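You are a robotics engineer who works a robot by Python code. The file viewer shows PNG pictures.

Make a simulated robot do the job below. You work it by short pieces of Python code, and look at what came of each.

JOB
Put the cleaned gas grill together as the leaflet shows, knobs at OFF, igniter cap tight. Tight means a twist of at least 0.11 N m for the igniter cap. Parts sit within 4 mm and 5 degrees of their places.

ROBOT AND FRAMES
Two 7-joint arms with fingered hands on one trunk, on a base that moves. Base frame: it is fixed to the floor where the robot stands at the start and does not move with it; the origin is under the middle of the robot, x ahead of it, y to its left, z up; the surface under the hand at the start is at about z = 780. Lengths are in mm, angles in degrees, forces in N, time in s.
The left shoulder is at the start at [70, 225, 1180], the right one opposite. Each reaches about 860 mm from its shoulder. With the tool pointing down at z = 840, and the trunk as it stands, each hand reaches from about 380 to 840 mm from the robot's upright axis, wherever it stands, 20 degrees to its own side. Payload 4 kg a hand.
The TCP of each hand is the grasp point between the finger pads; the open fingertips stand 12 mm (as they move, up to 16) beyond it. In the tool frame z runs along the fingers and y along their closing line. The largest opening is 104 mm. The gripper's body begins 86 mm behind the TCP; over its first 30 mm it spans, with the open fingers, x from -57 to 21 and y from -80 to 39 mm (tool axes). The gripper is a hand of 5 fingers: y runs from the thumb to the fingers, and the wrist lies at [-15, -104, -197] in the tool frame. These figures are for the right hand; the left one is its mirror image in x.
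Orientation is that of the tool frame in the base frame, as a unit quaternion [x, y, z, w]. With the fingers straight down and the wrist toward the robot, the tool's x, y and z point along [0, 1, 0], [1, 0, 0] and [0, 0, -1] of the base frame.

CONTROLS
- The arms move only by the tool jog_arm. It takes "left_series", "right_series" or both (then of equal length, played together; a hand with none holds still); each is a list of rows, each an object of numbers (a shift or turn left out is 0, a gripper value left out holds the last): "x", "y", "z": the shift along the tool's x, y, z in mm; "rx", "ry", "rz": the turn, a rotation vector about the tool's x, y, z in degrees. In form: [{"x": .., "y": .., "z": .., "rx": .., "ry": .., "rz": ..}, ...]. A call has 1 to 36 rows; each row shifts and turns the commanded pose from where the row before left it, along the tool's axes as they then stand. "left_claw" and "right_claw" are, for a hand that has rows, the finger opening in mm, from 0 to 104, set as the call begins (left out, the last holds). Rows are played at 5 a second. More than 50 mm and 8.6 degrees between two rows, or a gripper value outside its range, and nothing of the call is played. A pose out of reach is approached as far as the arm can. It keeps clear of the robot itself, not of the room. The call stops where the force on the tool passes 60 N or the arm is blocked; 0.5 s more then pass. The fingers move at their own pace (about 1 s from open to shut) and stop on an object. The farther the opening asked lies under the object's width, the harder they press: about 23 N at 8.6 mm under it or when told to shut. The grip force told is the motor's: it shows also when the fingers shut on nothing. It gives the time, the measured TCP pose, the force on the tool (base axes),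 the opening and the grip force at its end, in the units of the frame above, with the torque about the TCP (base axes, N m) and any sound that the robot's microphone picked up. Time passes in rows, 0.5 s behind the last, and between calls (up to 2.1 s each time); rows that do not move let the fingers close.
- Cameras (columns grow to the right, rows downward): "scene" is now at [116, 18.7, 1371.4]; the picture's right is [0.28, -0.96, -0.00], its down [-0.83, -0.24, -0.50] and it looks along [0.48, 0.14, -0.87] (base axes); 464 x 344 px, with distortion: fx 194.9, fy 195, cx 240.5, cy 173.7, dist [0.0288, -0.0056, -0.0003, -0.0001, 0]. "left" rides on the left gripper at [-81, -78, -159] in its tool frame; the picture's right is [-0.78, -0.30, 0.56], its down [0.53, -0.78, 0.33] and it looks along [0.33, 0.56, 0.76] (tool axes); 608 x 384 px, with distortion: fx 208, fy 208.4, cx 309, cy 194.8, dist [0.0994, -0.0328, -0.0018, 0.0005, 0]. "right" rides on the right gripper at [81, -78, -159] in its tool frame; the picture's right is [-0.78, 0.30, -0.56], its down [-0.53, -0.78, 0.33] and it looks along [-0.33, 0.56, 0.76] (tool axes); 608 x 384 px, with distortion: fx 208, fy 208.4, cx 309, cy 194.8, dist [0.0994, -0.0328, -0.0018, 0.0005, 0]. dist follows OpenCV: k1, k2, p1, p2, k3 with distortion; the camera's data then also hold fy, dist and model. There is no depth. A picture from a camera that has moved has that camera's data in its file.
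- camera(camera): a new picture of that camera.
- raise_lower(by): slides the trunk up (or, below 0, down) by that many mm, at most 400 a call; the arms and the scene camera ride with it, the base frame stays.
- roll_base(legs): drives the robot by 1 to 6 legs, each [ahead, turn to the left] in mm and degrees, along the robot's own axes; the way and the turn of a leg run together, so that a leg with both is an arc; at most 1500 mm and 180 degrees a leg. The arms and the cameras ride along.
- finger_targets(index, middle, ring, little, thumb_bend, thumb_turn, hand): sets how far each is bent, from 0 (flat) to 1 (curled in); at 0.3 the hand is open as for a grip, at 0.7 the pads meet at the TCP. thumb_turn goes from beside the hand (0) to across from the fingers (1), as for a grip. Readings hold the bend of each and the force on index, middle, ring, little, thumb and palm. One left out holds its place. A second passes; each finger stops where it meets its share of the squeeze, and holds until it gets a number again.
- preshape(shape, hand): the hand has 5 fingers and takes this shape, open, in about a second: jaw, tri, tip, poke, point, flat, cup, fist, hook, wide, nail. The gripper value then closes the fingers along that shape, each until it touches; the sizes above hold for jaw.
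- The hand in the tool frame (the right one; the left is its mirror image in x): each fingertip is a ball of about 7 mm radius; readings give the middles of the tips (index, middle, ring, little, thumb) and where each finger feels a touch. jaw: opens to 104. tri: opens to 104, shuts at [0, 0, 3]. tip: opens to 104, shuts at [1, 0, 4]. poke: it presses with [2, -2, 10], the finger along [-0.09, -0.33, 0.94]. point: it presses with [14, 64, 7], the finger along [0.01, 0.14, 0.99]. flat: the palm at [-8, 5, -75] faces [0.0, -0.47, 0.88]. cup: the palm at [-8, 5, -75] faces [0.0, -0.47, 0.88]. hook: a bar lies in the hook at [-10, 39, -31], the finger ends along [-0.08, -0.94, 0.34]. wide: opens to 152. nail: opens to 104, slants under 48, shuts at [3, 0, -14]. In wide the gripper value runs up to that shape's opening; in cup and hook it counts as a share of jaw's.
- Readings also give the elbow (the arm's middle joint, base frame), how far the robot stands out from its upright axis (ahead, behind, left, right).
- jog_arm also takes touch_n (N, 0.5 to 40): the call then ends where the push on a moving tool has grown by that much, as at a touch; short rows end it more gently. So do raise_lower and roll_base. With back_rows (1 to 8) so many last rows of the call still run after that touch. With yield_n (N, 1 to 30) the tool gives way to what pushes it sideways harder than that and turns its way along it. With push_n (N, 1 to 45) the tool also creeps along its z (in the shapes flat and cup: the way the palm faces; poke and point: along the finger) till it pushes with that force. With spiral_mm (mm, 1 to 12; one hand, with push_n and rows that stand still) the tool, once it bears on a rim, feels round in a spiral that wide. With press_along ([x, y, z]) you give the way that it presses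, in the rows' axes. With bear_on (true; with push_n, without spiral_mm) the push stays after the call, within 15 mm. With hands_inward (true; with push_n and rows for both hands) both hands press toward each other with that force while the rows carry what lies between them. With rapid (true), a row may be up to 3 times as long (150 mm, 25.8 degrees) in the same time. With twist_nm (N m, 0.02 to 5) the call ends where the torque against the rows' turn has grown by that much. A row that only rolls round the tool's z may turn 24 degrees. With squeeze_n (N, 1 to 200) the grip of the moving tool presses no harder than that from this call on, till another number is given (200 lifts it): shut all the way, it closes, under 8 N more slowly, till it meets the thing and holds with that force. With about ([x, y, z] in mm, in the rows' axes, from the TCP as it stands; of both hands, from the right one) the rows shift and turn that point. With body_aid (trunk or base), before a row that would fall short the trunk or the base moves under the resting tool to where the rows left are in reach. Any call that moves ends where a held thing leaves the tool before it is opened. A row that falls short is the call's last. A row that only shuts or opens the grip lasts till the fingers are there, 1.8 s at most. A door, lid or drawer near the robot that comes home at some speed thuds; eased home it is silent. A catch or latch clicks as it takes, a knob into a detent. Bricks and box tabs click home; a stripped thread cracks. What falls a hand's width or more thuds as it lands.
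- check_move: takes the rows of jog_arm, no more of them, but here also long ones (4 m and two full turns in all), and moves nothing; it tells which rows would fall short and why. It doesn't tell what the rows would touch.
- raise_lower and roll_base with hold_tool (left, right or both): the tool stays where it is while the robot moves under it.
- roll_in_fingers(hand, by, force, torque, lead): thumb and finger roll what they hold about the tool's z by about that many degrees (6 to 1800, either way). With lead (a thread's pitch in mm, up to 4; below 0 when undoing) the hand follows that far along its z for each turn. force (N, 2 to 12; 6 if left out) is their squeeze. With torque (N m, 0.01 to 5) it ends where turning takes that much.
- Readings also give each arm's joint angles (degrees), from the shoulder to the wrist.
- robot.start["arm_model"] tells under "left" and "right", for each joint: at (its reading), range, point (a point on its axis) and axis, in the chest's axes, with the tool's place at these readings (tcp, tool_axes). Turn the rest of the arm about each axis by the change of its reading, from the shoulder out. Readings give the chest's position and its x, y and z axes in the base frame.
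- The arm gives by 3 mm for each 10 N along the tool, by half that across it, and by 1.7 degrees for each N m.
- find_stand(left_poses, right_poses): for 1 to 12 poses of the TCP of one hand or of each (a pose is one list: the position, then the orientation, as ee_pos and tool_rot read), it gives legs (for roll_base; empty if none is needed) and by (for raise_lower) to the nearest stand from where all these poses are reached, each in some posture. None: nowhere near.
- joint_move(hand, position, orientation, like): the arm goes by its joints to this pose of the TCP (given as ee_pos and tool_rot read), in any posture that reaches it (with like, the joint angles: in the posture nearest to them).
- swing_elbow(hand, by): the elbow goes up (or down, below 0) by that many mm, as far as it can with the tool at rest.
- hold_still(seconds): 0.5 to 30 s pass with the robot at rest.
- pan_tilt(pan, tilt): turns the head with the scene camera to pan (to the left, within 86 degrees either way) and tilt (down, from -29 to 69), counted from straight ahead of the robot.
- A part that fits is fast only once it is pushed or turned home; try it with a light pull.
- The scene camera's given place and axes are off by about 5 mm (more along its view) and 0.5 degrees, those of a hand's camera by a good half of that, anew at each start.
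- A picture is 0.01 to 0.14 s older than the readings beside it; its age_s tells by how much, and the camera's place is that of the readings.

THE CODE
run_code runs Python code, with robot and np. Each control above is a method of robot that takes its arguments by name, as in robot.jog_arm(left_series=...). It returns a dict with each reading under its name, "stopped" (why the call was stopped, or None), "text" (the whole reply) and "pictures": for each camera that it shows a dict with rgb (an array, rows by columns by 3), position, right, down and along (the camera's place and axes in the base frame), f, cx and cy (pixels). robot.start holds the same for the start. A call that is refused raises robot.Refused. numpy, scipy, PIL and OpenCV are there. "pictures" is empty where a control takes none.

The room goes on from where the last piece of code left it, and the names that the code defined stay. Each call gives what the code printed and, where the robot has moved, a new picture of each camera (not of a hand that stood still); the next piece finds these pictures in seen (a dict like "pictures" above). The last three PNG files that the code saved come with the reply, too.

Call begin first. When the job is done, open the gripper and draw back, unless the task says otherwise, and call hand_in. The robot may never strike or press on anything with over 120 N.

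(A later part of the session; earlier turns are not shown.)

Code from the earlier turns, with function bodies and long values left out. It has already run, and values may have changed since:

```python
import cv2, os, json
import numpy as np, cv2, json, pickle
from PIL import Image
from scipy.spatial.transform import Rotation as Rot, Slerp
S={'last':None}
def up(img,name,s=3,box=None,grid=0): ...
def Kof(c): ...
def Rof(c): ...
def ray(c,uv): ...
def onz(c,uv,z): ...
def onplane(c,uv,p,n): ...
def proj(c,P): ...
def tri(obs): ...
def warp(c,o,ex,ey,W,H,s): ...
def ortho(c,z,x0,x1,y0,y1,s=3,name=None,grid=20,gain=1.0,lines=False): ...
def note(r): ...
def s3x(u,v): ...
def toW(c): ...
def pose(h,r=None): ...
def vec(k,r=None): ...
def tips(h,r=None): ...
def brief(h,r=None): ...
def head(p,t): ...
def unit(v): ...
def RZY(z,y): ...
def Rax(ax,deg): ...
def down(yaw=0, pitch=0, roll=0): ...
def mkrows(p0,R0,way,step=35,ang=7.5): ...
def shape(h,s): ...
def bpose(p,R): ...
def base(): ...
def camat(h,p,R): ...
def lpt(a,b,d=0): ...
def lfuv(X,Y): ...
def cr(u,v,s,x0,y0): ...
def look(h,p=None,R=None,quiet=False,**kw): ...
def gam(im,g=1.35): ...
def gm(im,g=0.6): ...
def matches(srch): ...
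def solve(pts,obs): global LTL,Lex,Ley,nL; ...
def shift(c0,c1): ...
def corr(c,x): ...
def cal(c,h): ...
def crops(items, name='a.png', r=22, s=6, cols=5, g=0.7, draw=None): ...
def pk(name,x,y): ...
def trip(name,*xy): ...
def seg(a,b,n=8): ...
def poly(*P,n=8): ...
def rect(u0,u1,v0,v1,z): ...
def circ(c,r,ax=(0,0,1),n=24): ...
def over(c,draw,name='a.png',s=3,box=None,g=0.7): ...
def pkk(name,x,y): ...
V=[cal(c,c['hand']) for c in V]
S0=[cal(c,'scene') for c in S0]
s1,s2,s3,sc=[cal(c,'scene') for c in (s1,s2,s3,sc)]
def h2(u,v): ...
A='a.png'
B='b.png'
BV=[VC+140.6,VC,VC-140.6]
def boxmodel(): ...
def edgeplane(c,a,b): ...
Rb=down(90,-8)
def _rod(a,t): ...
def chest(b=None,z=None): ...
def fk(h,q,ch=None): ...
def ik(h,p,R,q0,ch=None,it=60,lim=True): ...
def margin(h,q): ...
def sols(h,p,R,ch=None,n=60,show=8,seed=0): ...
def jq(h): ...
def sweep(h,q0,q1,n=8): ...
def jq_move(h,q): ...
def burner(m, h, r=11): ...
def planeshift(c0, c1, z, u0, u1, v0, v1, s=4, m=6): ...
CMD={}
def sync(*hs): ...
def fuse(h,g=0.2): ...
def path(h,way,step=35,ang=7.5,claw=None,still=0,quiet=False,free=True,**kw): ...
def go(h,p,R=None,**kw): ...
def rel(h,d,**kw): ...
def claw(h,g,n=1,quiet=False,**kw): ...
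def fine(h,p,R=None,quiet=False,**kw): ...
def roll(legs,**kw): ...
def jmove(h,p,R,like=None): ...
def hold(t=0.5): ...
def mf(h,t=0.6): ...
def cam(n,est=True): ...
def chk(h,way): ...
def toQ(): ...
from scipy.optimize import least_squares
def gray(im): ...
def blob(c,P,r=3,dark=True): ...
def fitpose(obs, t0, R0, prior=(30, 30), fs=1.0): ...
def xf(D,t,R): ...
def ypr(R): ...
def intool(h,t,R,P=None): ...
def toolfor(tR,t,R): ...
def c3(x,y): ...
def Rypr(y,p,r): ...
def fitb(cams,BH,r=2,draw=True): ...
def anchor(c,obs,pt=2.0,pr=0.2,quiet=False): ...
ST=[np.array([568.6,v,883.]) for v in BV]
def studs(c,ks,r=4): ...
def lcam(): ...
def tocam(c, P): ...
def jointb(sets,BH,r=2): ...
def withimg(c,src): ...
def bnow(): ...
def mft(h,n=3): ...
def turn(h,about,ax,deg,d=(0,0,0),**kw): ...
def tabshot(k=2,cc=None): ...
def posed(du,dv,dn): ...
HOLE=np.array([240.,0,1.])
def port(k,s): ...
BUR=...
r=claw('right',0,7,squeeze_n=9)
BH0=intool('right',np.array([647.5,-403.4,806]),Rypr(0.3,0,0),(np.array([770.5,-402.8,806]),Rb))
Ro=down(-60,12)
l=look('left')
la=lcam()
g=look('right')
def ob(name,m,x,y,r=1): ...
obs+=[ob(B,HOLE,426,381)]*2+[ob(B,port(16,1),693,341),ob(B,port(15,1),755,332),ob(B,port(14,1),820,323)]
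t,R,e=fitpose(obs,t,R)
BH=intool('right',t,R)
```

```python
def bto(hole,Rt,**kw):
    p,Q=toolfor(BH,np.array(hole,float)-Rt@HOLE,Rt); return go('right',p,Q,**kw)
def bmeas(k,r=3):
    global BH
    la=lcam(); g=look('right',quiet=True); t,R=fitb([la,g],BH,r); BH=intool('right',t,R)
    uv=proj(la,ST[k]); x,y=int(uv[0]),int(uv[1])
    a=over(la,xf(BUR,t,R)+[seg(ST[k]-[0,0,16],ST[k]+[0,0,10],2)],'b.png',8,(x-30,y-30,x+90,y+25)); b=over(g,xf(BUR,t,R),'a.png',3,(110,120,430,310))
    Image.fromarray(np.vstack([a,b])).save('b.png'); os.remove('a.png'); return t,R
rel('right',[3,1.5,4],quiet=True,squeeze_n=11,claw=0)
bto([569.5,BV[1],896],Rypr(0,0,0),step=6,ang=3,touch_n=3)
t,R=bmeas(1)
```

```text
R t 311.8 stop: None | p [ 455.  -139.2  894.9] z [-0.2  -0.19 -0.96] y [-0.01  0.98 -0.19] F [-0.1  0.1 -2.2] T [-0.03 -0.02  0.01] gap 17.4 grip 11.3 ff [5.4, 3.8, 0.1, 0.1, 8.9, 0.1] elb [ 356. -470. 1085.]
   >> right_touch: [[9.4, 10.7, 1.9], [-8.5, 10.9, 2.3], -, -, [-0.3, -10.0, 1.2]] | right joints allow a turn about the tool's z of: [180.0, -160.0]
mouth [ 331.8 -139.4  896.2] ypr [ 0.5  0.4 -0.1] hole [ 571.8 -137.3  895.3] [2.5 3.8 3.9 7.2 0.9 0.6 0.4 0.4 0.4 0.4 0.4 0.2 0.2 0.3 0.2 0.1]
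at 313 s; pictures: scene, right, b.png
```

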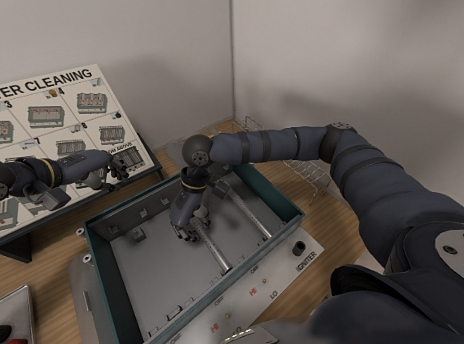

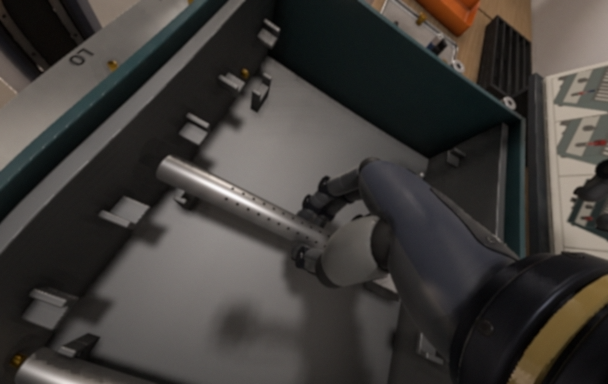

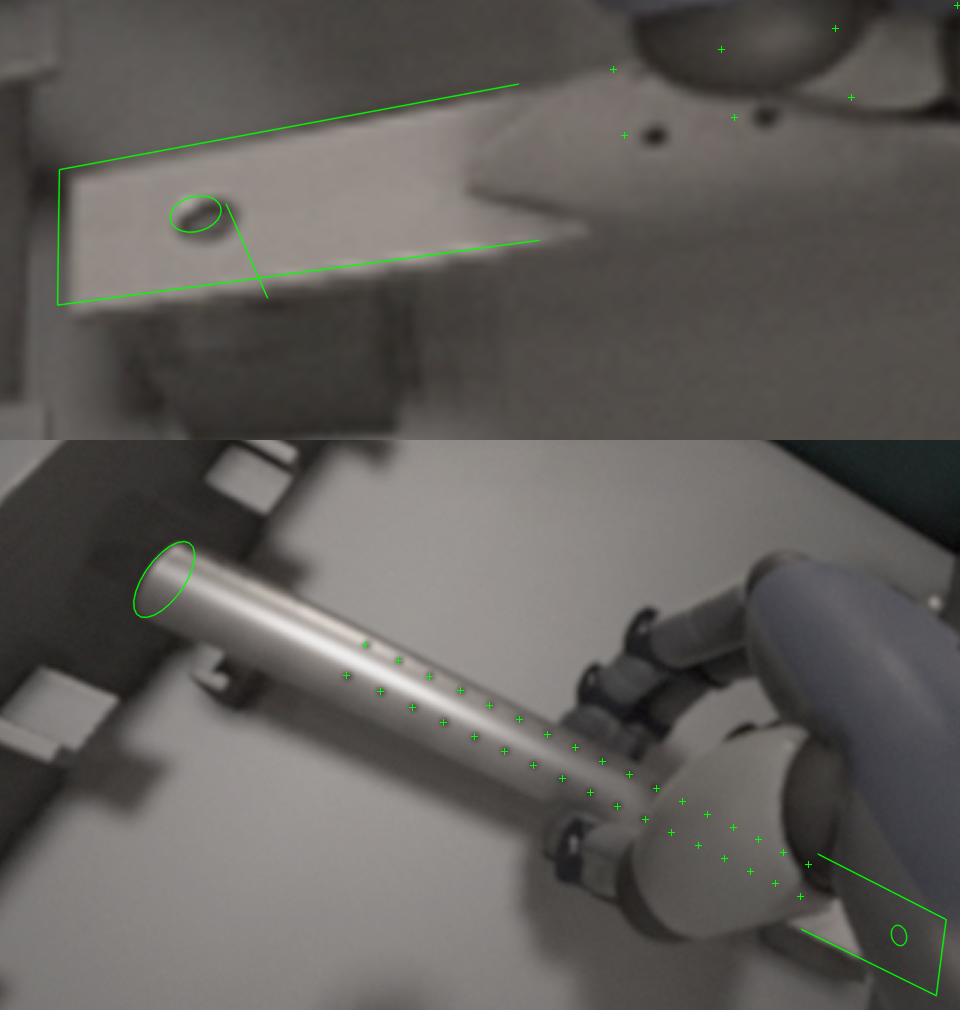

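```python
def tabc(la,P,r=3):
    # centre of the hole: dark blob, smoothed widely
    uv=proj(la,P); g=gray(la['rgb']); x,y=np.round(uv).astype(int); w=g[y-5:y+6,x-6:x+7]; w=np.clip(np.median(w[w>np.median(w)])*0.93-w,0,None)
    jj,ii=np.mgrid[-5:6,-6:7]; w=w*((ii/6.)**2+(jj/4.6)**2<1); return np.array([x+(w*ii).sum()/w.sum(),y+(w*jj).sum()/w.sum()])
def holeat(guess):
    la=lcam(); uv=tabc(la,guess); P=onz(la,uv,guess[2]); uv=tabc(la,P); P=onz(la,uv,guess[2]); print('  hole at',P.round(1)); return P
H=holeat(t+R@HOLE+[-1.5,0,0])
ims=[tabshot(1)]
Hc=H.copy()
def hto(target,**kw):
    global Hc
    d=np.array(target,float)-Hc; Hc=np.array(target,float); return rel('right',d,quiet=True,free=False,**kw)
hto([568.6,BV[1],890]); mft('right',1); Hc=holeat(Hc); ims.append(tabshot(1))
for z in (887,884.5,882,879):
    hto([568.6,BV[1],z]); F,T=mft('right',1); holeat(Hc); ims.append(tabshot(1))
    if F[2]>1.5: break
def tile(ims,name='b.png',n=3):
    ims=list(ims)
    while len(ims)%n: ims.append(ims[0]*0)
    Image.fromarray(np.vstack([np.hstack(ims[i:i+n]) for i in range(0,len(ims),n)])).save(name)
tile(ims)
```

```text
hole at [ 570.6 -137.2  895.3]
  F [-0.3  -0.42 -0.82] T [-0.01 -0.05  0.  ] p [ 455.2 -142.3  890.1] cmd [ 453.7 -141.4  888.7]
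  hole at [ 569.  -140.4  890. ]
  F [ 0.02 -0.49 -1.49] T [-0.02 -0.04  0.  ] p [ 453.6 -140.9  885.8] cmd [ 453.2 -140.8  885.7]
  hole at [ 568.3 -139.9  887. ]
  F [ 0.05 -0.02 -1.31] T [ 0.01 -0.02  0.  ] p [ 454.6 -140.3  883. ] cmd [ 453.2 -140.8  883.2]
  hole at [ 569.5 -141.5  884.5]
  F [-0.41  0.05 -0.58] T [0. 0. 0.] p [ 454.3 -141.4  878.5] cmd [ 453.2 -140.8  880.7]
  hole at [ 569.9 -144.8  882. ]
  F [-0.08  0.42 -0.73] T [ 0.    0.   -0.01] p [ 453.8 -140.   876.7] cmd [ 453.2 -140.8  877.7]
  hole at [ 570.  -145.7  879. ]
at 324 s; pictures: scene, right, b.png
```

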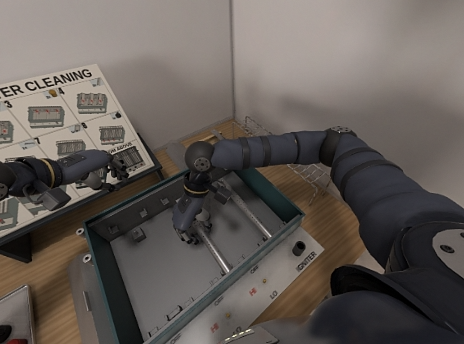

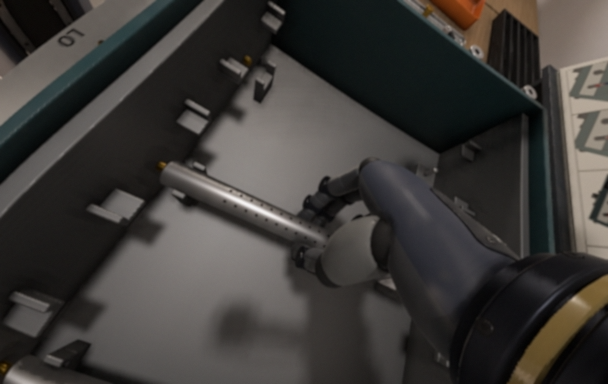

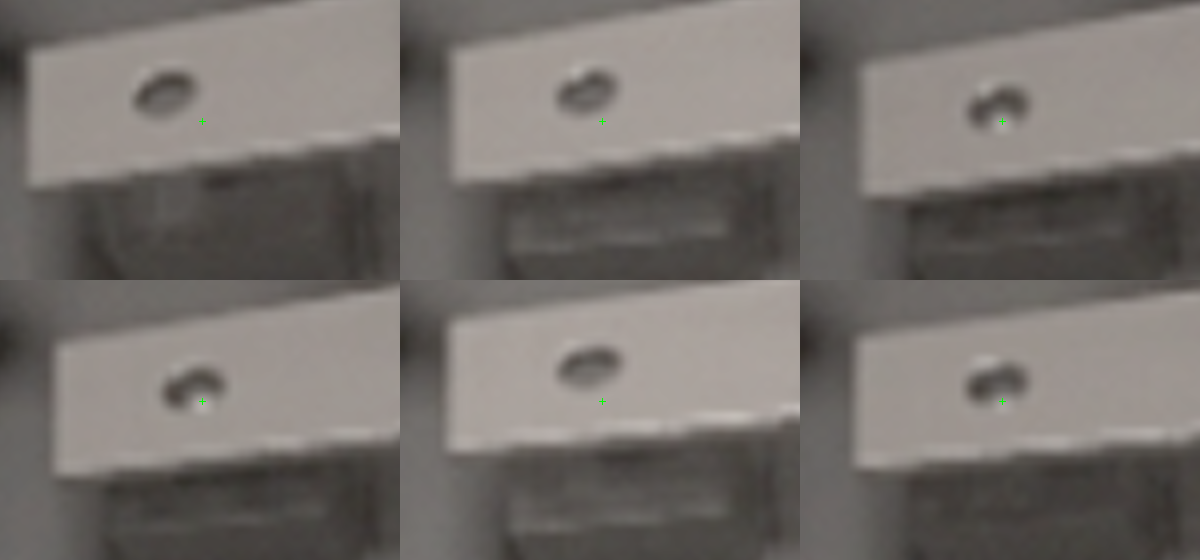

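```python
ims=[]
for i in range(6):
    rel('right',[0,0.3 if i<2 else 0,-1.2],quiet=True,free=False); F,T=mft('right',1); ims.append(tabshot(1))
    if F[2]>2: break
tile(ims); brief('right')
```

```text
F [-0.26  0.25 -1.08] T [ 0.    0.   -0.04] p [ 454.1 -140.1  876.2] cmd [ 453.2 -140.5  876.5]
  F [-0.2  -0.02  0.08] T [ 0.01 -0.03 -0.04] p [ 454.9 -139.5  875.8] cmd [ 453.2 -140.2  875.3]
  F [-0.12  0.01  1.81] T [ 0.02 -0.   -0.01] p [ 452.6 -139.   873.6] cmd [ 453.2 -140.2  874.1]
  F [-0.14 -0.15 -1.4 ] T [ 0.01 -0.02 -0.05] p [ 454.  -138.9  871.7] cmd [ 453.2 -140.2  872.9]
  F [-0.17  0.15 -1.58] T [ 0.03  0.   -0.02] p [ 454.3 -139.5  871.8] cmd [ 453.2 -140.2  871.7]
  F [ 0.29 -0.34 -0.86] T [-0.02 -0.06 -0.04] p [ 453.4 -140.4  867.9] cmd [ 453.2 -140.2  870.5]
R t 333.5 stop: None | p [ 453.4 -140.3  867.9] z [-0.2  -0.19 -0.96] y [-0.02  0.98 -0.19] F [-0.3 -0.8 -1. ] T [ 0.    0.   -0.01] gap 6.9 grip 10.9 ff [4.7, 2.2, 2.7, 0.0, 6.5, 0.0] elb [ 352. -476. 1073.]
   >> left_mean force: [-0.37, 0.03, 0.11] | right_mean force: [-0.18, 0.19, -1.34] | right_touch: [[8.4, 10.2, -6.2], [-9.1, 8.2, -6.9], [-29.5, 2.7, -39.8], -, [1.6, -6.9, -10.8]]
at 334 s; pictures: scene, right, b.png
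```

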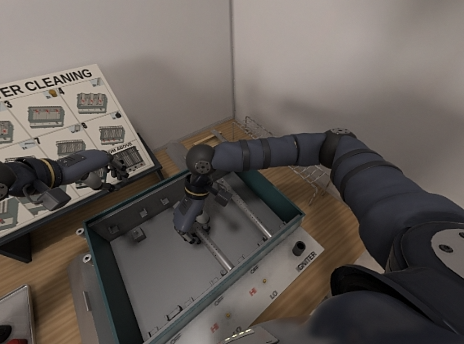

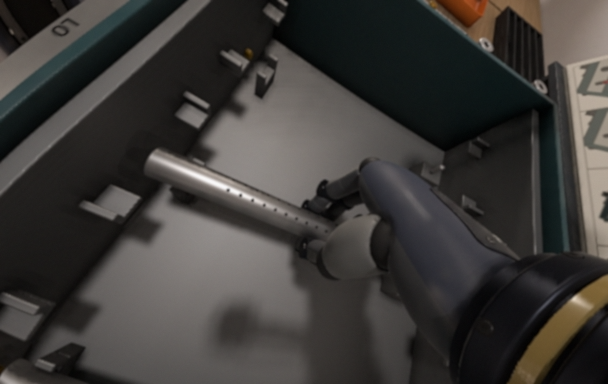

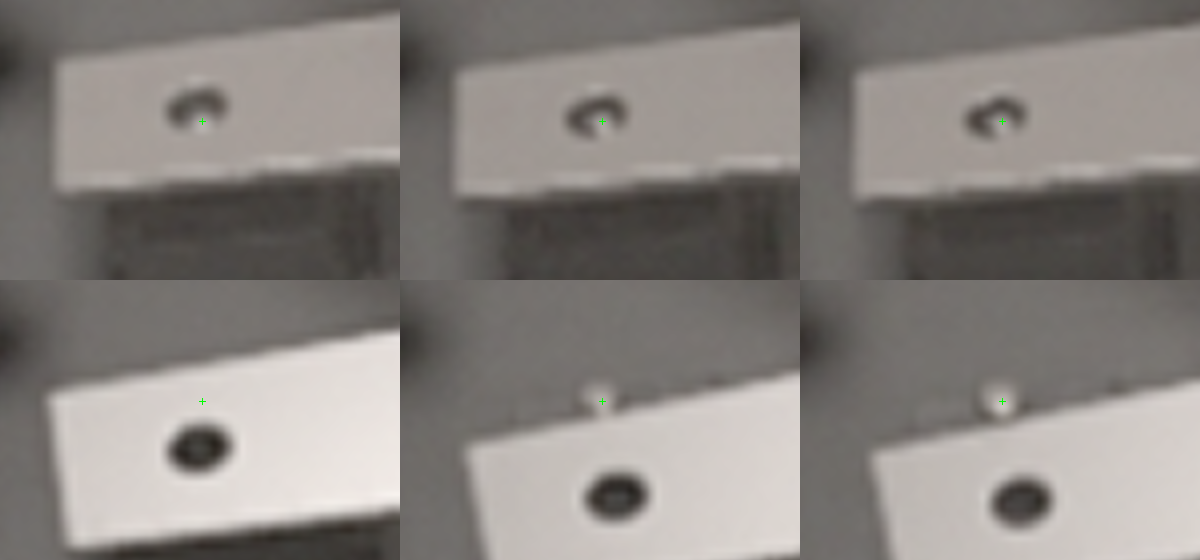

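```python
rel('right',[0,0,8],step=3,free=False); hold(1.5); brief('right')
la=lcam(); g=look('right')
over(g,[],'a.png',5,(130,130,350,260)); over(la,[[ST[1]]],'b.png',7,(410,150,570,240))
```

```text
R t 334.4 stop: None | p [ 453.3 -140.2  876. ] z [-0.2  -0.19 -0.96] y [-0.02  0.98 -0.19] F [-0.6 -0.5 -1.7] T [ 0.01 -0.02  0.01] gap 6.9 grip 11.1 ff [4.8, 2.0, 2.4, 0.0, 6.4, 0.0] elb [ 353. -475. 1075.]
   >> right_touch: [[8.7, 9.5, -6.7], [-9.3, 7.8, -6.1], [-29.6, 1.7, -40.9], -, [1.2, -5.8, -9.7]] | right joints allow a turn about the tool's z of: [170.0, -160.0]
R t 335.9 stop: None | p [ 453.2 -140.3  875.8] z [-0.2  -0.19 -0.96] y [-0.02  0.98 -0.19] F [ 0.9  0.1 -0.9] T [ 0.01 -0.01 -0.02] gap 6.9 grip 11.6 ff [4.8, 2.0, 2.4, 0.0, 6.4, 0.0] elb [ 353. -475. 1075.]
   >> left_mean force: [0.06, -0.06, 0.04] | right_mean force: [0.11, 0.15, -1.07] | right_touch: [[9.2, 10.7, -6.6], [-8.6, 7.4, -7.3], [-30.3, 2.1, -41.6], -, [0.9, -6.2, -10.2]]
view 101 right [ 453.2 -140.3  875.8] elbow [ 353. -475. 1075.]
at 337 s; pictures: scene, right, a.png, b.png
```

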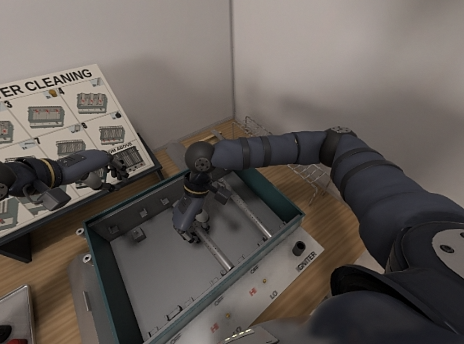

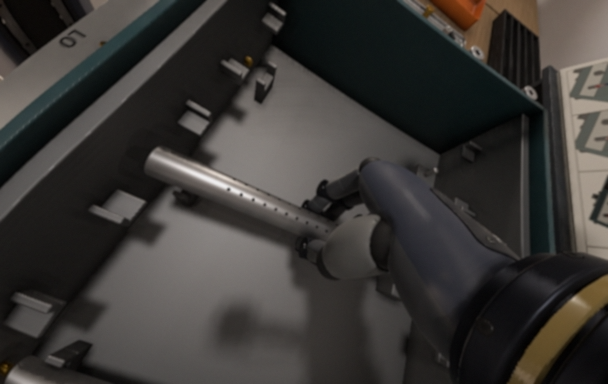

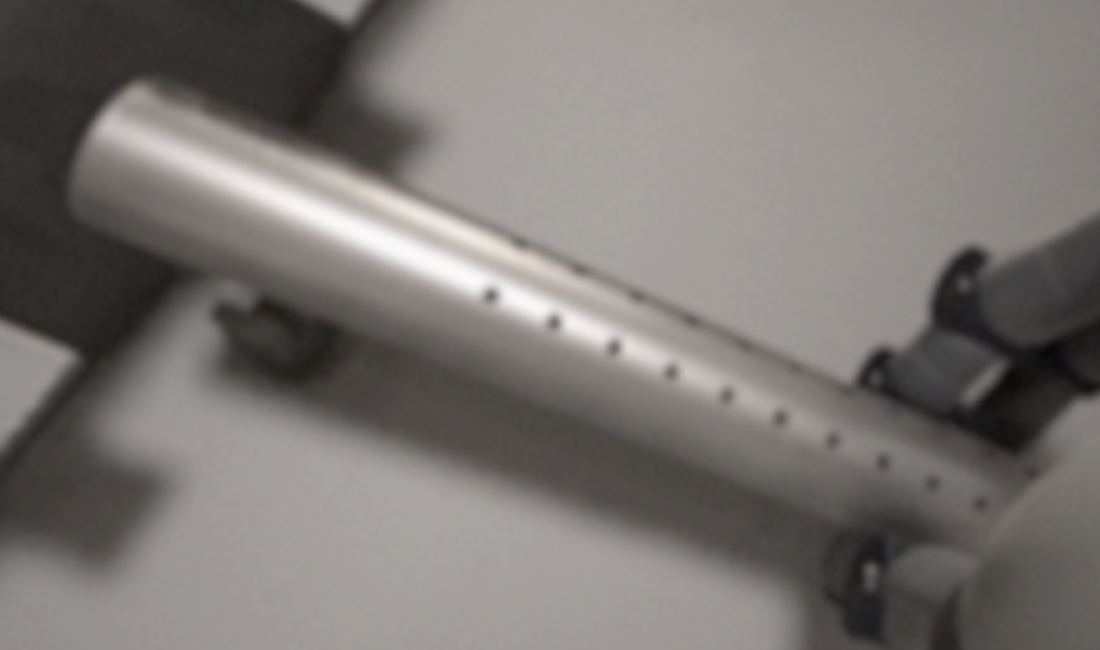

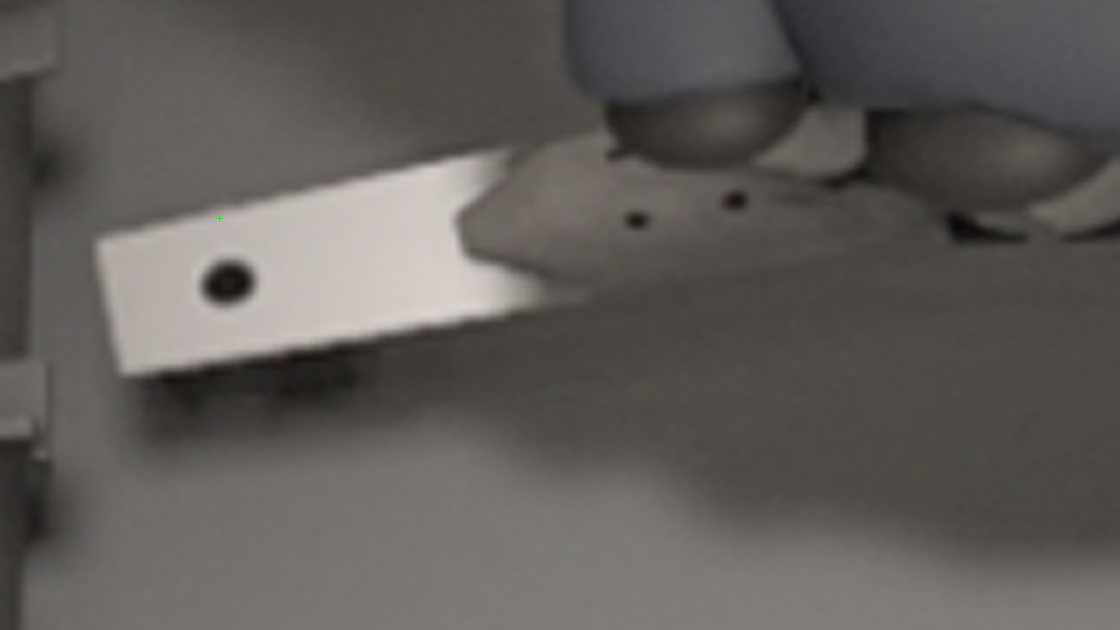

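```python
obs=[ob(A,port(k,-1),*xy) for k,xy in enumerate([(491,295),(554,322),(614,347),(671,372),(727,395),(780,417),(832,440),(883,461),(933,483),(980,502)])]+[ob(A,port(0,1),521,243),ob(A,port(2,1),637,295)]
obs+=[ob(B,HOLE,228,283),ob(B,port(16,1),637,219),ob(B,port(15,1),735,201),ob(B,port(16,-1),614,154)]
for m,xy in (((257,-12,1.5),(95,241)),((257,12,1.5),(121,376))): c,uv=pk(B,*xy); obs.append((c,np.array(m),uv))
def fit2(obs,t0,R0,pr=(30,30)):
    def f(x):
        t=np.array(t0)+x[:3]; R=Rot.from_rotvec(np.radians(x[3:6])).as_matrix()@R0
        return np.r_[np.concatenate([proj(c,t+R@np.array(m,float)+(x[6:9] if c['hand']=='right' else 0))-uv for c,m,uv in obs])/0.4,x[:3]/pr[0],x[3:6]/pr[1],x[6:9]/1.2]
    x=least_squares(f,np.zeros(9),loss='soft_l1',f_scale=2).x
    t=np.array(t0)+x[:3]; R=Rot.from_rotvec(np.radians(x[3:6])).as_matrix()@R0
    print('mouth',t.round(1),'ypr',ypr(R).round(1),'hole',(t+R@HOLE).round(1),'off',x[6:].round(1),(np.linalg.norm(f(x)[:-9].reshape(-1,2),axis=1)*.4).round(1)); return t,R
t,R=fit2(obs,[330,-145,890],Rypr(4,0,-25)); BH=intool('right',t,R)
Rt=np.eye(3); p,Q=toolfor(BH,np.array([569.5,BV[1],900])-Rt@HOLE,Rt); print(p,Q[:,2],Q[:,1])
sols('right',p,Q,show=4)
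```

```text
mouth [ 326.4 -141.1  900.8] ypr [  4.5   2.7 -10.1] hole [ 565.4 -122.2  890.6] off [ 1.1 -1.5 -0.3] [0.1 0.2 0.2 0.2 0.1 0.1 0.1 0.2 0.1 0.1 0.6 0.1 0.4 0.4 0.5 1.8 0.6 0.2]
[ 456.93 -145.8   881.27] [-0.18 -0.   -0.98] [ 0.07  1.   -0.01]
  q [ 45.  33. -55. 113.  85. -83. -30.] m 31.0 elb [ 292. -466.  986.] wr [ 499. -251. 1074.]
  q [ 58.  38. -72. 113.  93. -70. -30.] m 31.0 elb [ 310. -496. 1046.] wr [ 499. -251. 1074.]
  q [ 76.  40. -93. 113. 103. -56. -32.] m 31.0 elb [ 330. -509. 1117.] wr [ 499. -251. 1074.]
  q [ 104.   32. -127.  113.  -50.   33.  132.] m 20.0 elb [ 365. -478. 1238.] wr [ 499. -251. 1074.]
at 337 s; pictures: none, as the robot has not moved
```

```python
rel('right',[2,0,6],quiet=True)
bto([569,BV[1],896],np.eye(3),step=6,ang=3,touch_n=3)
def bmeas(k,r=2,ports=(16,15)):
    global BH
    la=lcam(); g=look('right',quiet=True); p,Q=CMD['right']; t,R=p+Q@BH[0],Q@BH[1]
    H=onz(la,tabc(la,t+R@HOLE),(t+R@HOLE)[2]); d=H-(t+R@HOLE)
    obs=[(g,m,blob(g,g['tool'][0]+g['tool'][1]@(BH[0]+BH[1]@m),r)) for m in [port(j,1) for j in range(3)]+[port(j,-1) for j in range(9)]]
    obs+=[(la,HOLE,tabc(la,H))]+[(la,port(j,1),blob(la,t+d+R@port(j,1),3)) for j in ports]
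    t,R=fit2(obs,t,R,(3,2)); BH=intool('right',t,R)
    uv=proj(la,ST[k]); x,y=int(uv[0]),int(uv[1])
    a=over(la,xf(BUR,t,R)+[seg(ST[k]-[0,0,16],ST[k]+[0,0,10],2)],'b.png',8,(x-30,y-30,x+90,y+25)); b=over(g,xf(BUR,t,R),'b.png',3,(110,120,430,310))
    Image.fromarray(np.vstack([a,b])).save('b.png'); return t,R
t,R=bmeas(1,3)
```

```text
R t 338.8 stop: None | p [ 456.6 -146.4  876.7] z [-0.18 -0.   -0.98] y [ 0.07  1.   -0.02] F [-1.1 -0.6 -1.2] T [ 0.02 -0.02  0.01] gap 6.9 grip 10.8 ff [4.6, 1.8, 2.4, 0.0, 6.5, 0.1] elb [ 320. -503. 1064.]
   >> right_touch: [[8.5, 9.7, -6.9], [-8.9, 7.8, -7.4], [-30.5, 2.2, -41.5], -, [0.2, -6.8, -10.6]] | right joints allow a turn about the tool's z of: [170.0, -160.0]
mouth [ 329.2 -138.2  893.6] ypr [-0.2 -0.1  0.7] hole [ 569.2 -138.9  895. ] off [ 1.1 -1.7 -0.1] [0.6 0.3 0.1 0.1 0.2 0.2 0.3 0.2 0.2 0.1 0.  0.2 0.9 0.6 0.2]
at 340 s; pictures: scene, right, b.png
```

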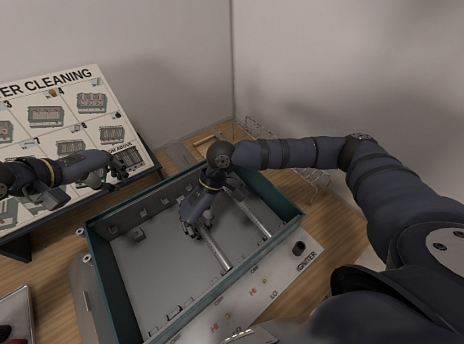

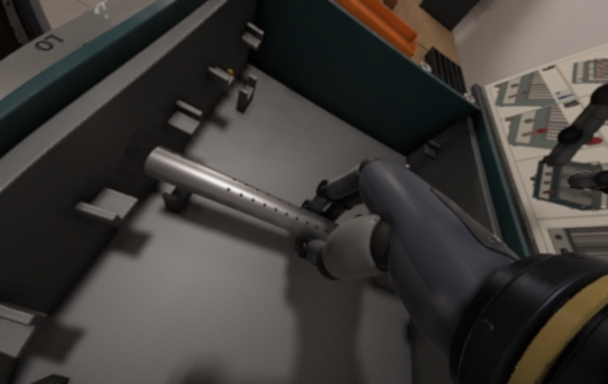

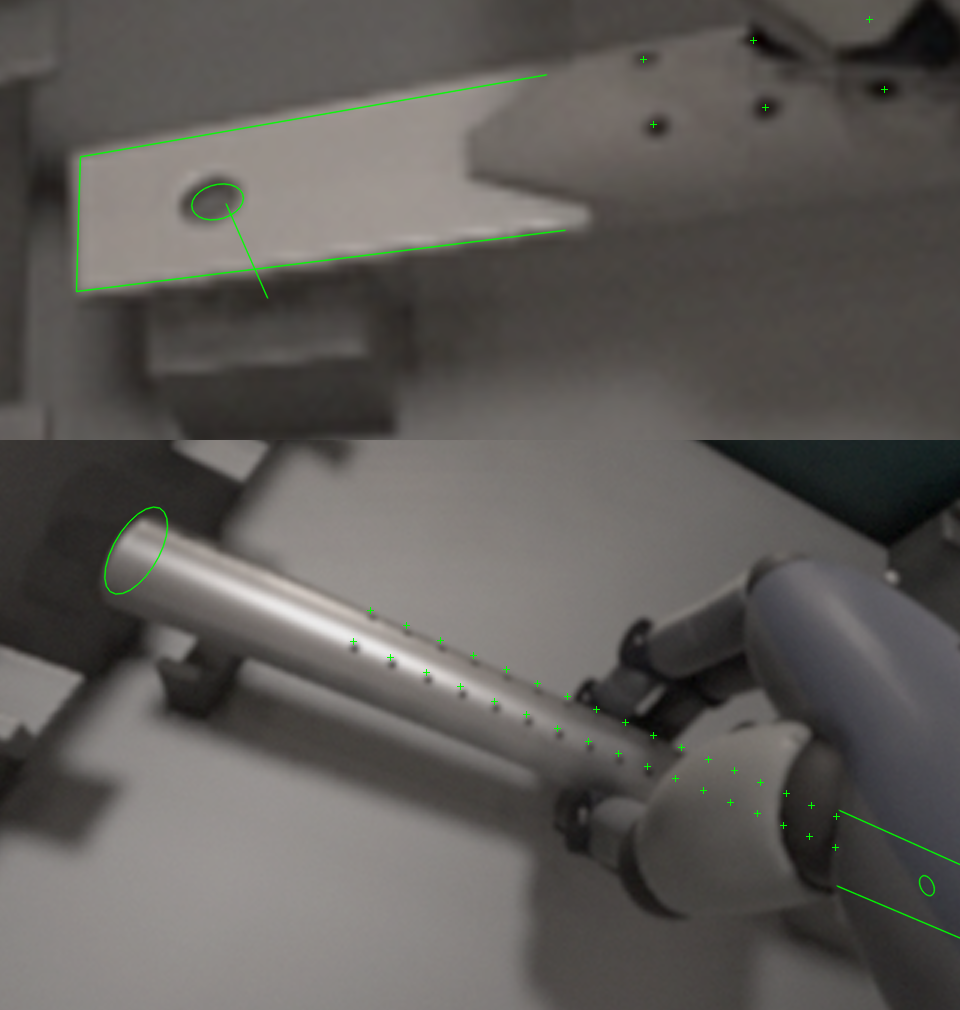

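```python
Hc=np.array([569.7,-139.0,895.]); ims=[]
hto([568.6,BV[1],890]); Hc=holeat(Hc); ims.append(tabshot(1))
for z in (888.5,887,885.5,884,882.5):
    hto([568.6,BV[1],z]); F,T=mft('right',1); H=holeat(np.r_[Hc[:2],max(z,887)]); ims.append(tabshot(1))
    if z>887.5: Hc=Hc+0.6*(H-Hc)
    if F[2]>0: break
tile(ims)
```

```text
hole at [ 568.8 -141.2  890. ]
  F [-0.04  0.17  0.36] T [ 0.01 -0.14  0.01] p [ 455.7 -145.1  869.2] cmd [ 455.2 -145.3  870.7]
  hole at [ 569.8 -141.8  888.5]
at 344 s; pictures: scene, right, b.png
```

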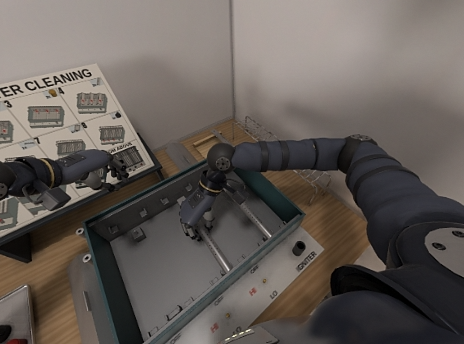

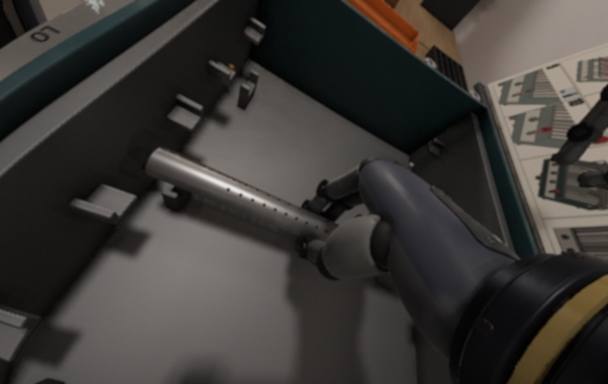

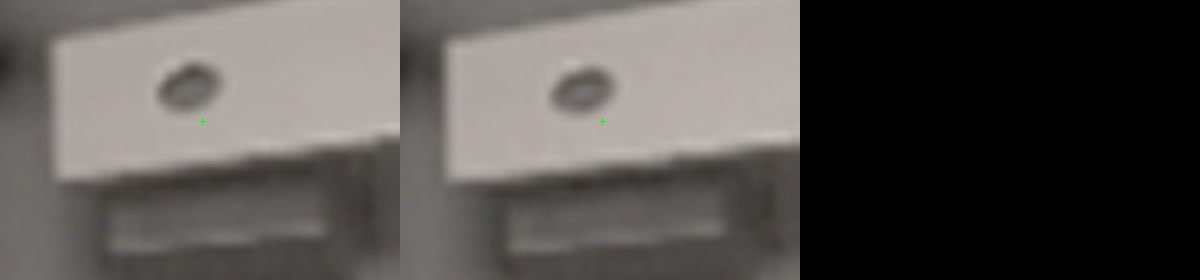

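```python
ims=[]
for d in ([-1.3,2.3,0.7],[0,0,-1.5],[0,0,-1.5],[0,0,-1.5]):
    rel('right',d,quiet=True,free=False); F,T=mft('right',1); ims.append(tabshot(1))
    if F[2]>0.6: break
tile(ims)
```

```text
F [ 0.36  0.22 -1.14] T [ 0.01 -0.03 -0.01] p [ 454.7 -142.3  870.2] cmd [ 453.9 -143.   871.4]
  F [ 0.19  0.06 -0.92] T [-0.04 -0.02 -0.04] p [ 455.2 -141.6  868.9] cmd [ 453.9 -143.   869.9]
  F [ 0.09  0.13 -1.13] T [-0.02  0.01 -0.01] p [ 454.6 -142.   865.6] cmd [ 453.9 -143.   868.4]
  F [ 2.62 -0.21 -0.68] T [-0.02 -0.05 -0.02] p [ 453.6 -143.4  865.2] cmd [ 453.9 -143.   866.9]
at 350 s; pictures: scene, right, b.png
```

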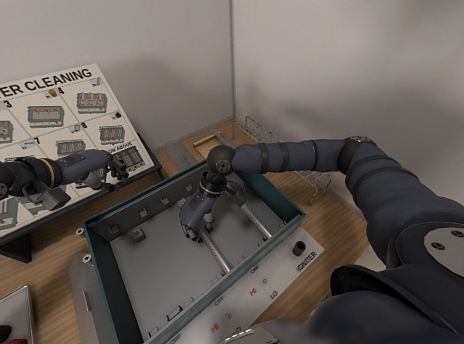

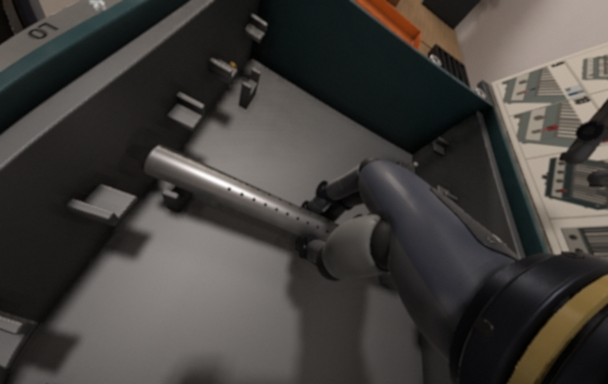

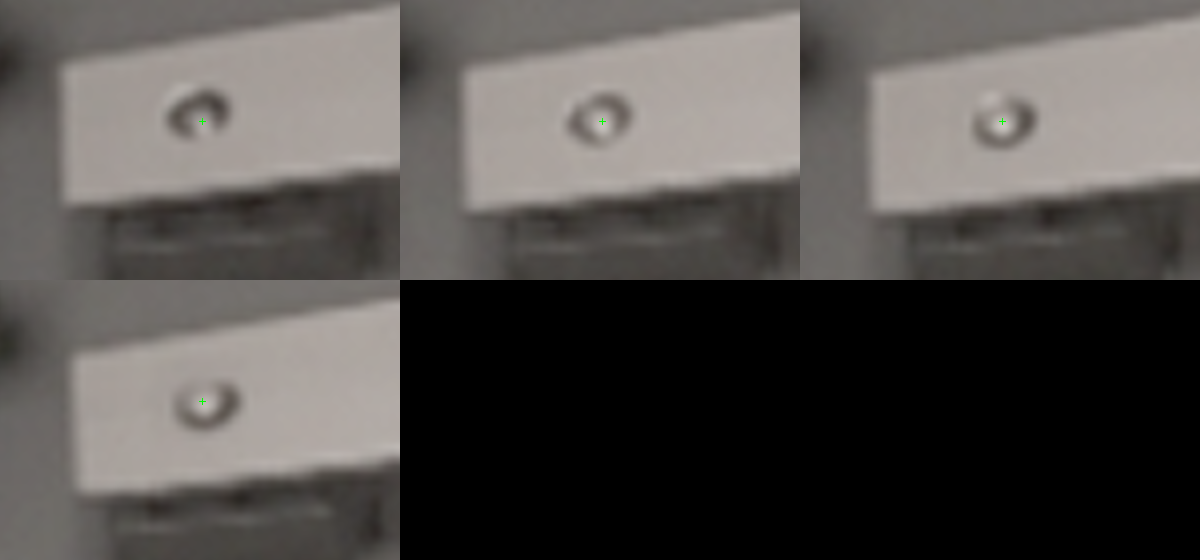

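```python
ims=[]
for d in ([0.8,0,-2],[0,0,-3],[0,0,-3],[0,0,-2]):
    rel('right',d,quiet=True,free=False); F,T=mft('right',1); ims.append(tabshot(1))
    if F[2]>0.8: break
    if abs(F[0])>1.5: rel('right',[0.25*F[0],0,0],quiet=True,free=False)
for gp in (12,22,36):
    claw('right',gp,3,quiet=True)
mft('right',1); ims.append(tabshot(1)); tile(ims)
g=look('right'); over(g,xf(BUR,np.array([328.6,BV[1],871]),np.eye(3)),'a.png',4,(110,110,420,310))
```

```text
F [-0.25  0.29 -1.34] T [-0.   -0.05  0.  ] p [ 454.3 -142.7  862.4] cmd [ 454.7 -143.   864.9]
  F [ 0.06 -0.27 -0.99] T [ 0.01  0.04 -0.01] p [ 454.7 -142.9  859.4] cmd [ 454.7 -143.   861.9]
  F [ 0.22  0.56 -0.15] T [ 0.02 -0.11  0.01] p [ 453.7 -141.6  857.9] cmd [ 454.7 -143.   858.9]
  F [-0.16  0.42  0.52] T [ 0.03 -0.25  0.05] p [ 454.6 -142.   855.6] cmd [ 454.7 -143.   856.9]
  F [-0.4   0.11  2.78] T [ 0.04 -0.1   0.01] p [ 455.5 -142.7  856.6] cmd [ 454.7 -143.   856.9]
view 117 right [ 455.5 -142.4  856.6] elbow [ 314. -497. 1055.]
at 361 s; pictures: scene, right, b.png, a.png
```

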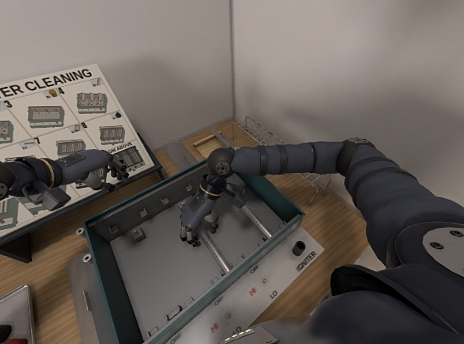

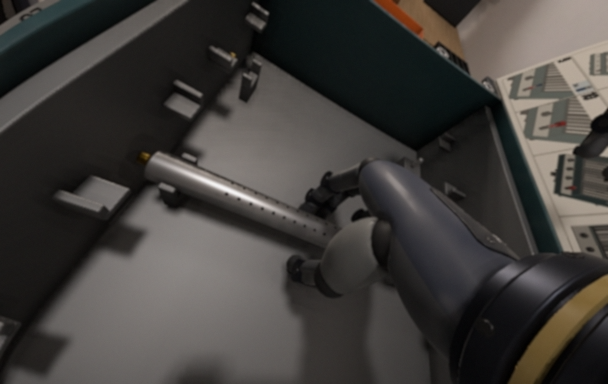

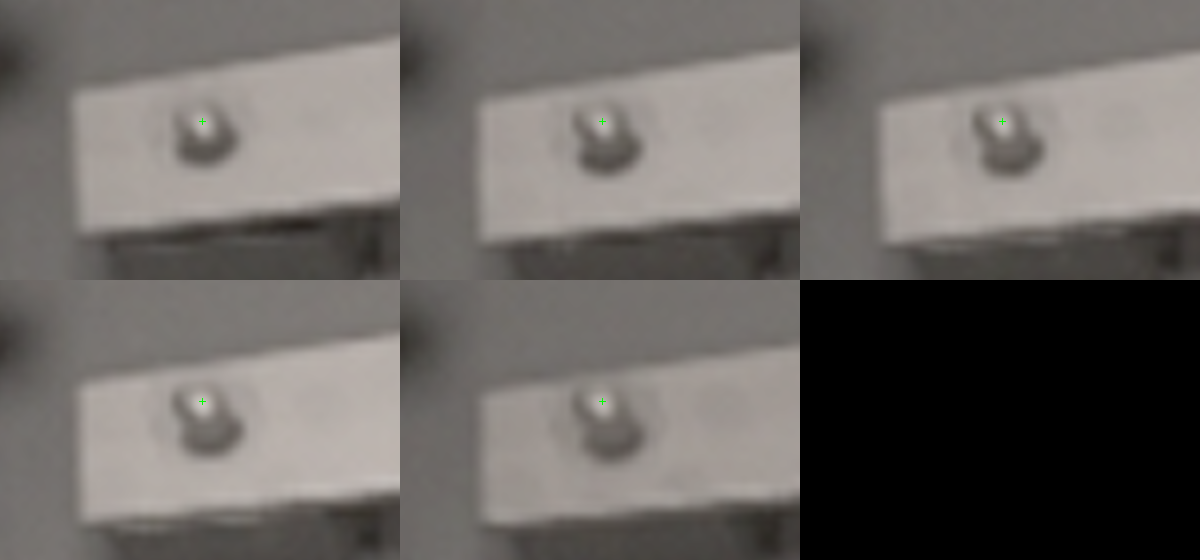

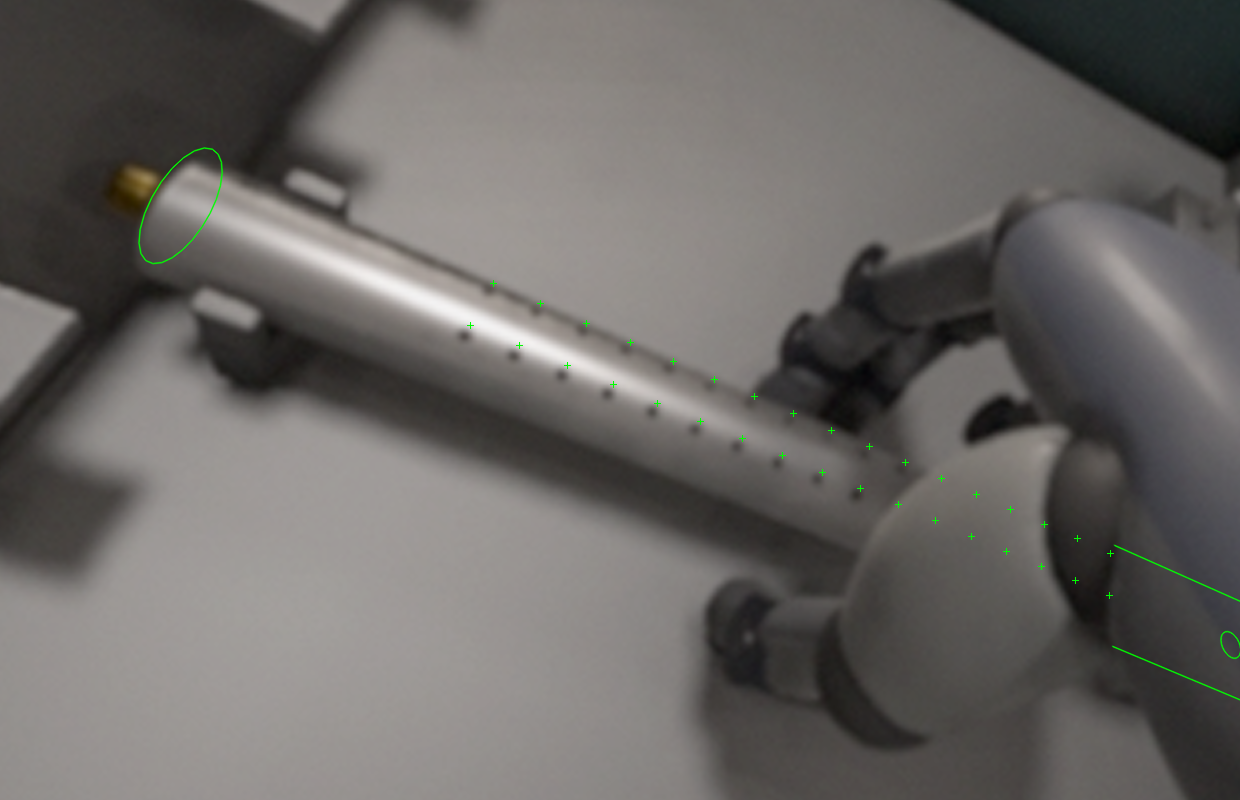

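```python
rel('right',[0,0,45],step=10,quiet=True); go('right',[470,-170,1010],Rb,step=25,quiet=True)
path('left',[([560,100,1070],down(-55,12)),([480,280,1090],down(-50,10))],quiet=True)
go('right',[620,-230,1040],Rb,quiet=True)
roll([[0,27-base()[2]]],hold_tool='right')
chk('right',[([758,-449,980],Rb),([758,-449,806],Rb)])
go('right',[740,-400,1010],Rb,quiet=True)
b=look('right',[758,-449,860],Rb,claw=32); print(jq('right'))
ortho(b,805,620,920,-500,-360,4,'a.png',gain=1.4)
```

```text
base [105.52 -25.29  27.8 ] None chest z 1177.2 [] elbows [-222.  353. 1252.] [ 399. -495. 1198.]
every row is in reach
view 118 right [ 756.4 -451.7  859.6] elbow [ 479. -448. 1141.]
[  52.6   80.2  -65.9   43.   123.9  -84.  -106.4]
at 380 s; pictures: scene, right, left, a.png
```

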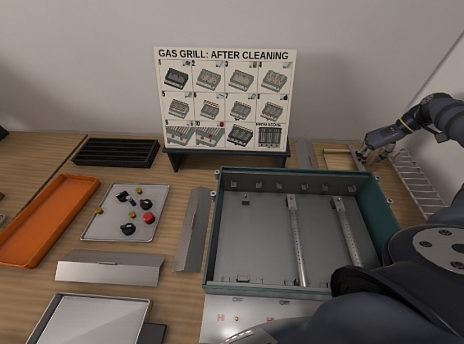

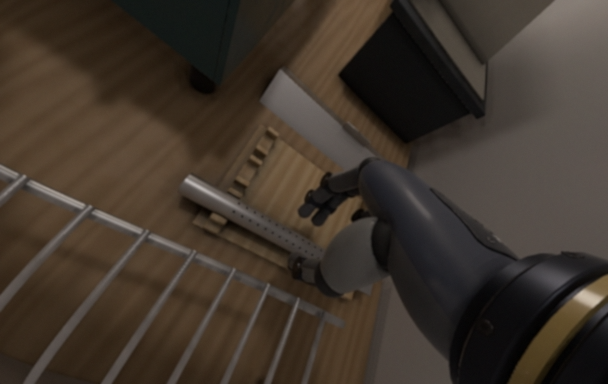

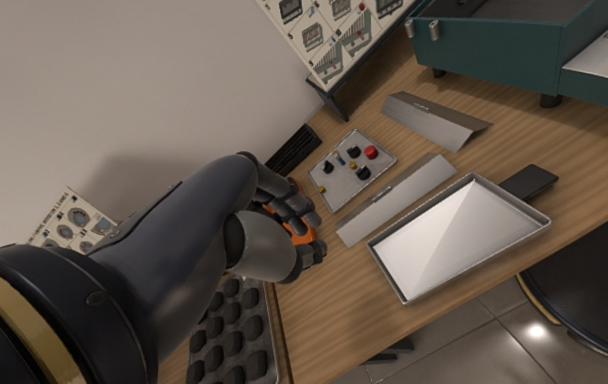

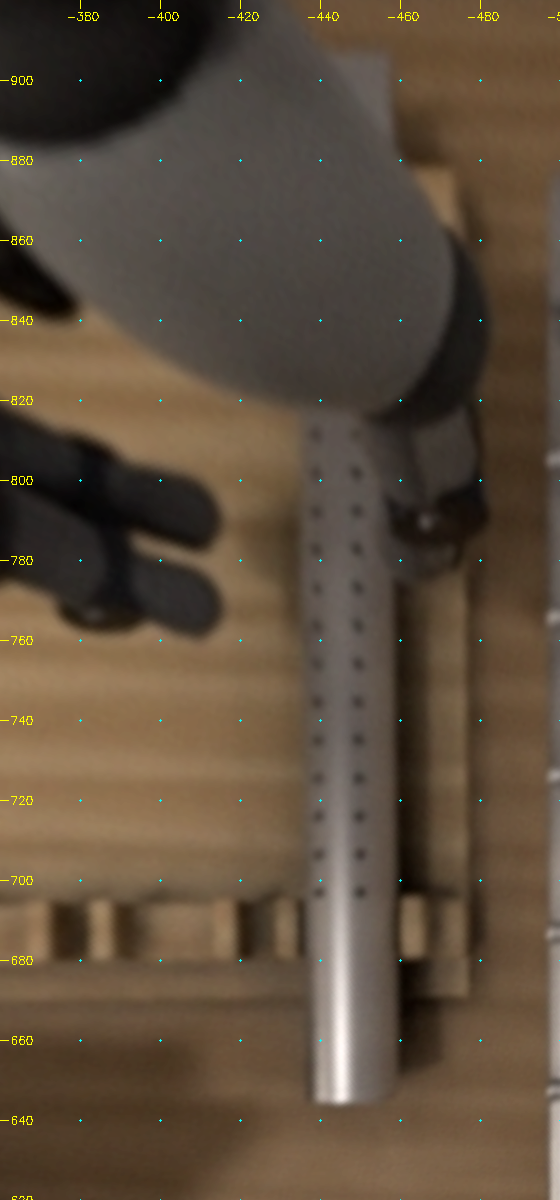

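```python
print('far inner corner',tri([(V[27],(258,375)),(V[22],(317,276)),(V[118],(342,323)),(V[33],(354.5,158))]))
print('far inner foot',tri([(V[27],(231,331)),(V[22],(288,285)),(V[76],(268,349)),(V[33],(372,182))]))
print('near feet',onz(S0[3],s3x(1186,610),780),onz(S0[3],s3x(1260,611),780),onz(s3,s3x(800,650),780),onz(s3,s3x(833,615),780))
print('near corners',tri([(S0[3],s3x(1259,570)),(s3,s3x(803,593))]),tri([(S0[3],s3x(1343,568)),(s3,s3x(838,562))]))
ortho(V[118],880,560,900,-600,-460,3,'a.png',gain=1.4)
```

```text
far inner corner (array([ 805.83, -502.73,  878.08]), [5.1, 4.7, 2.5, 1.0])
far inner foot (array([ 811.1 , -503.2 ,  781.34]), [0.1, 1.1, 3.1, 0.4])
near feet [ 354.36 -502.82  780.  ] [ 353.98 -578.47  780.  ] [ 352.46 -501.86  780.  ] [ 354.17 -580.75  780.  ]
near corners (array([ 363.94, -514.43,  866.76]), [1.1, 0.8]) (array([ 365.34, -592.02,  865.26]), [0.5, 0.3])
at 380 s; pictures: a.png
```

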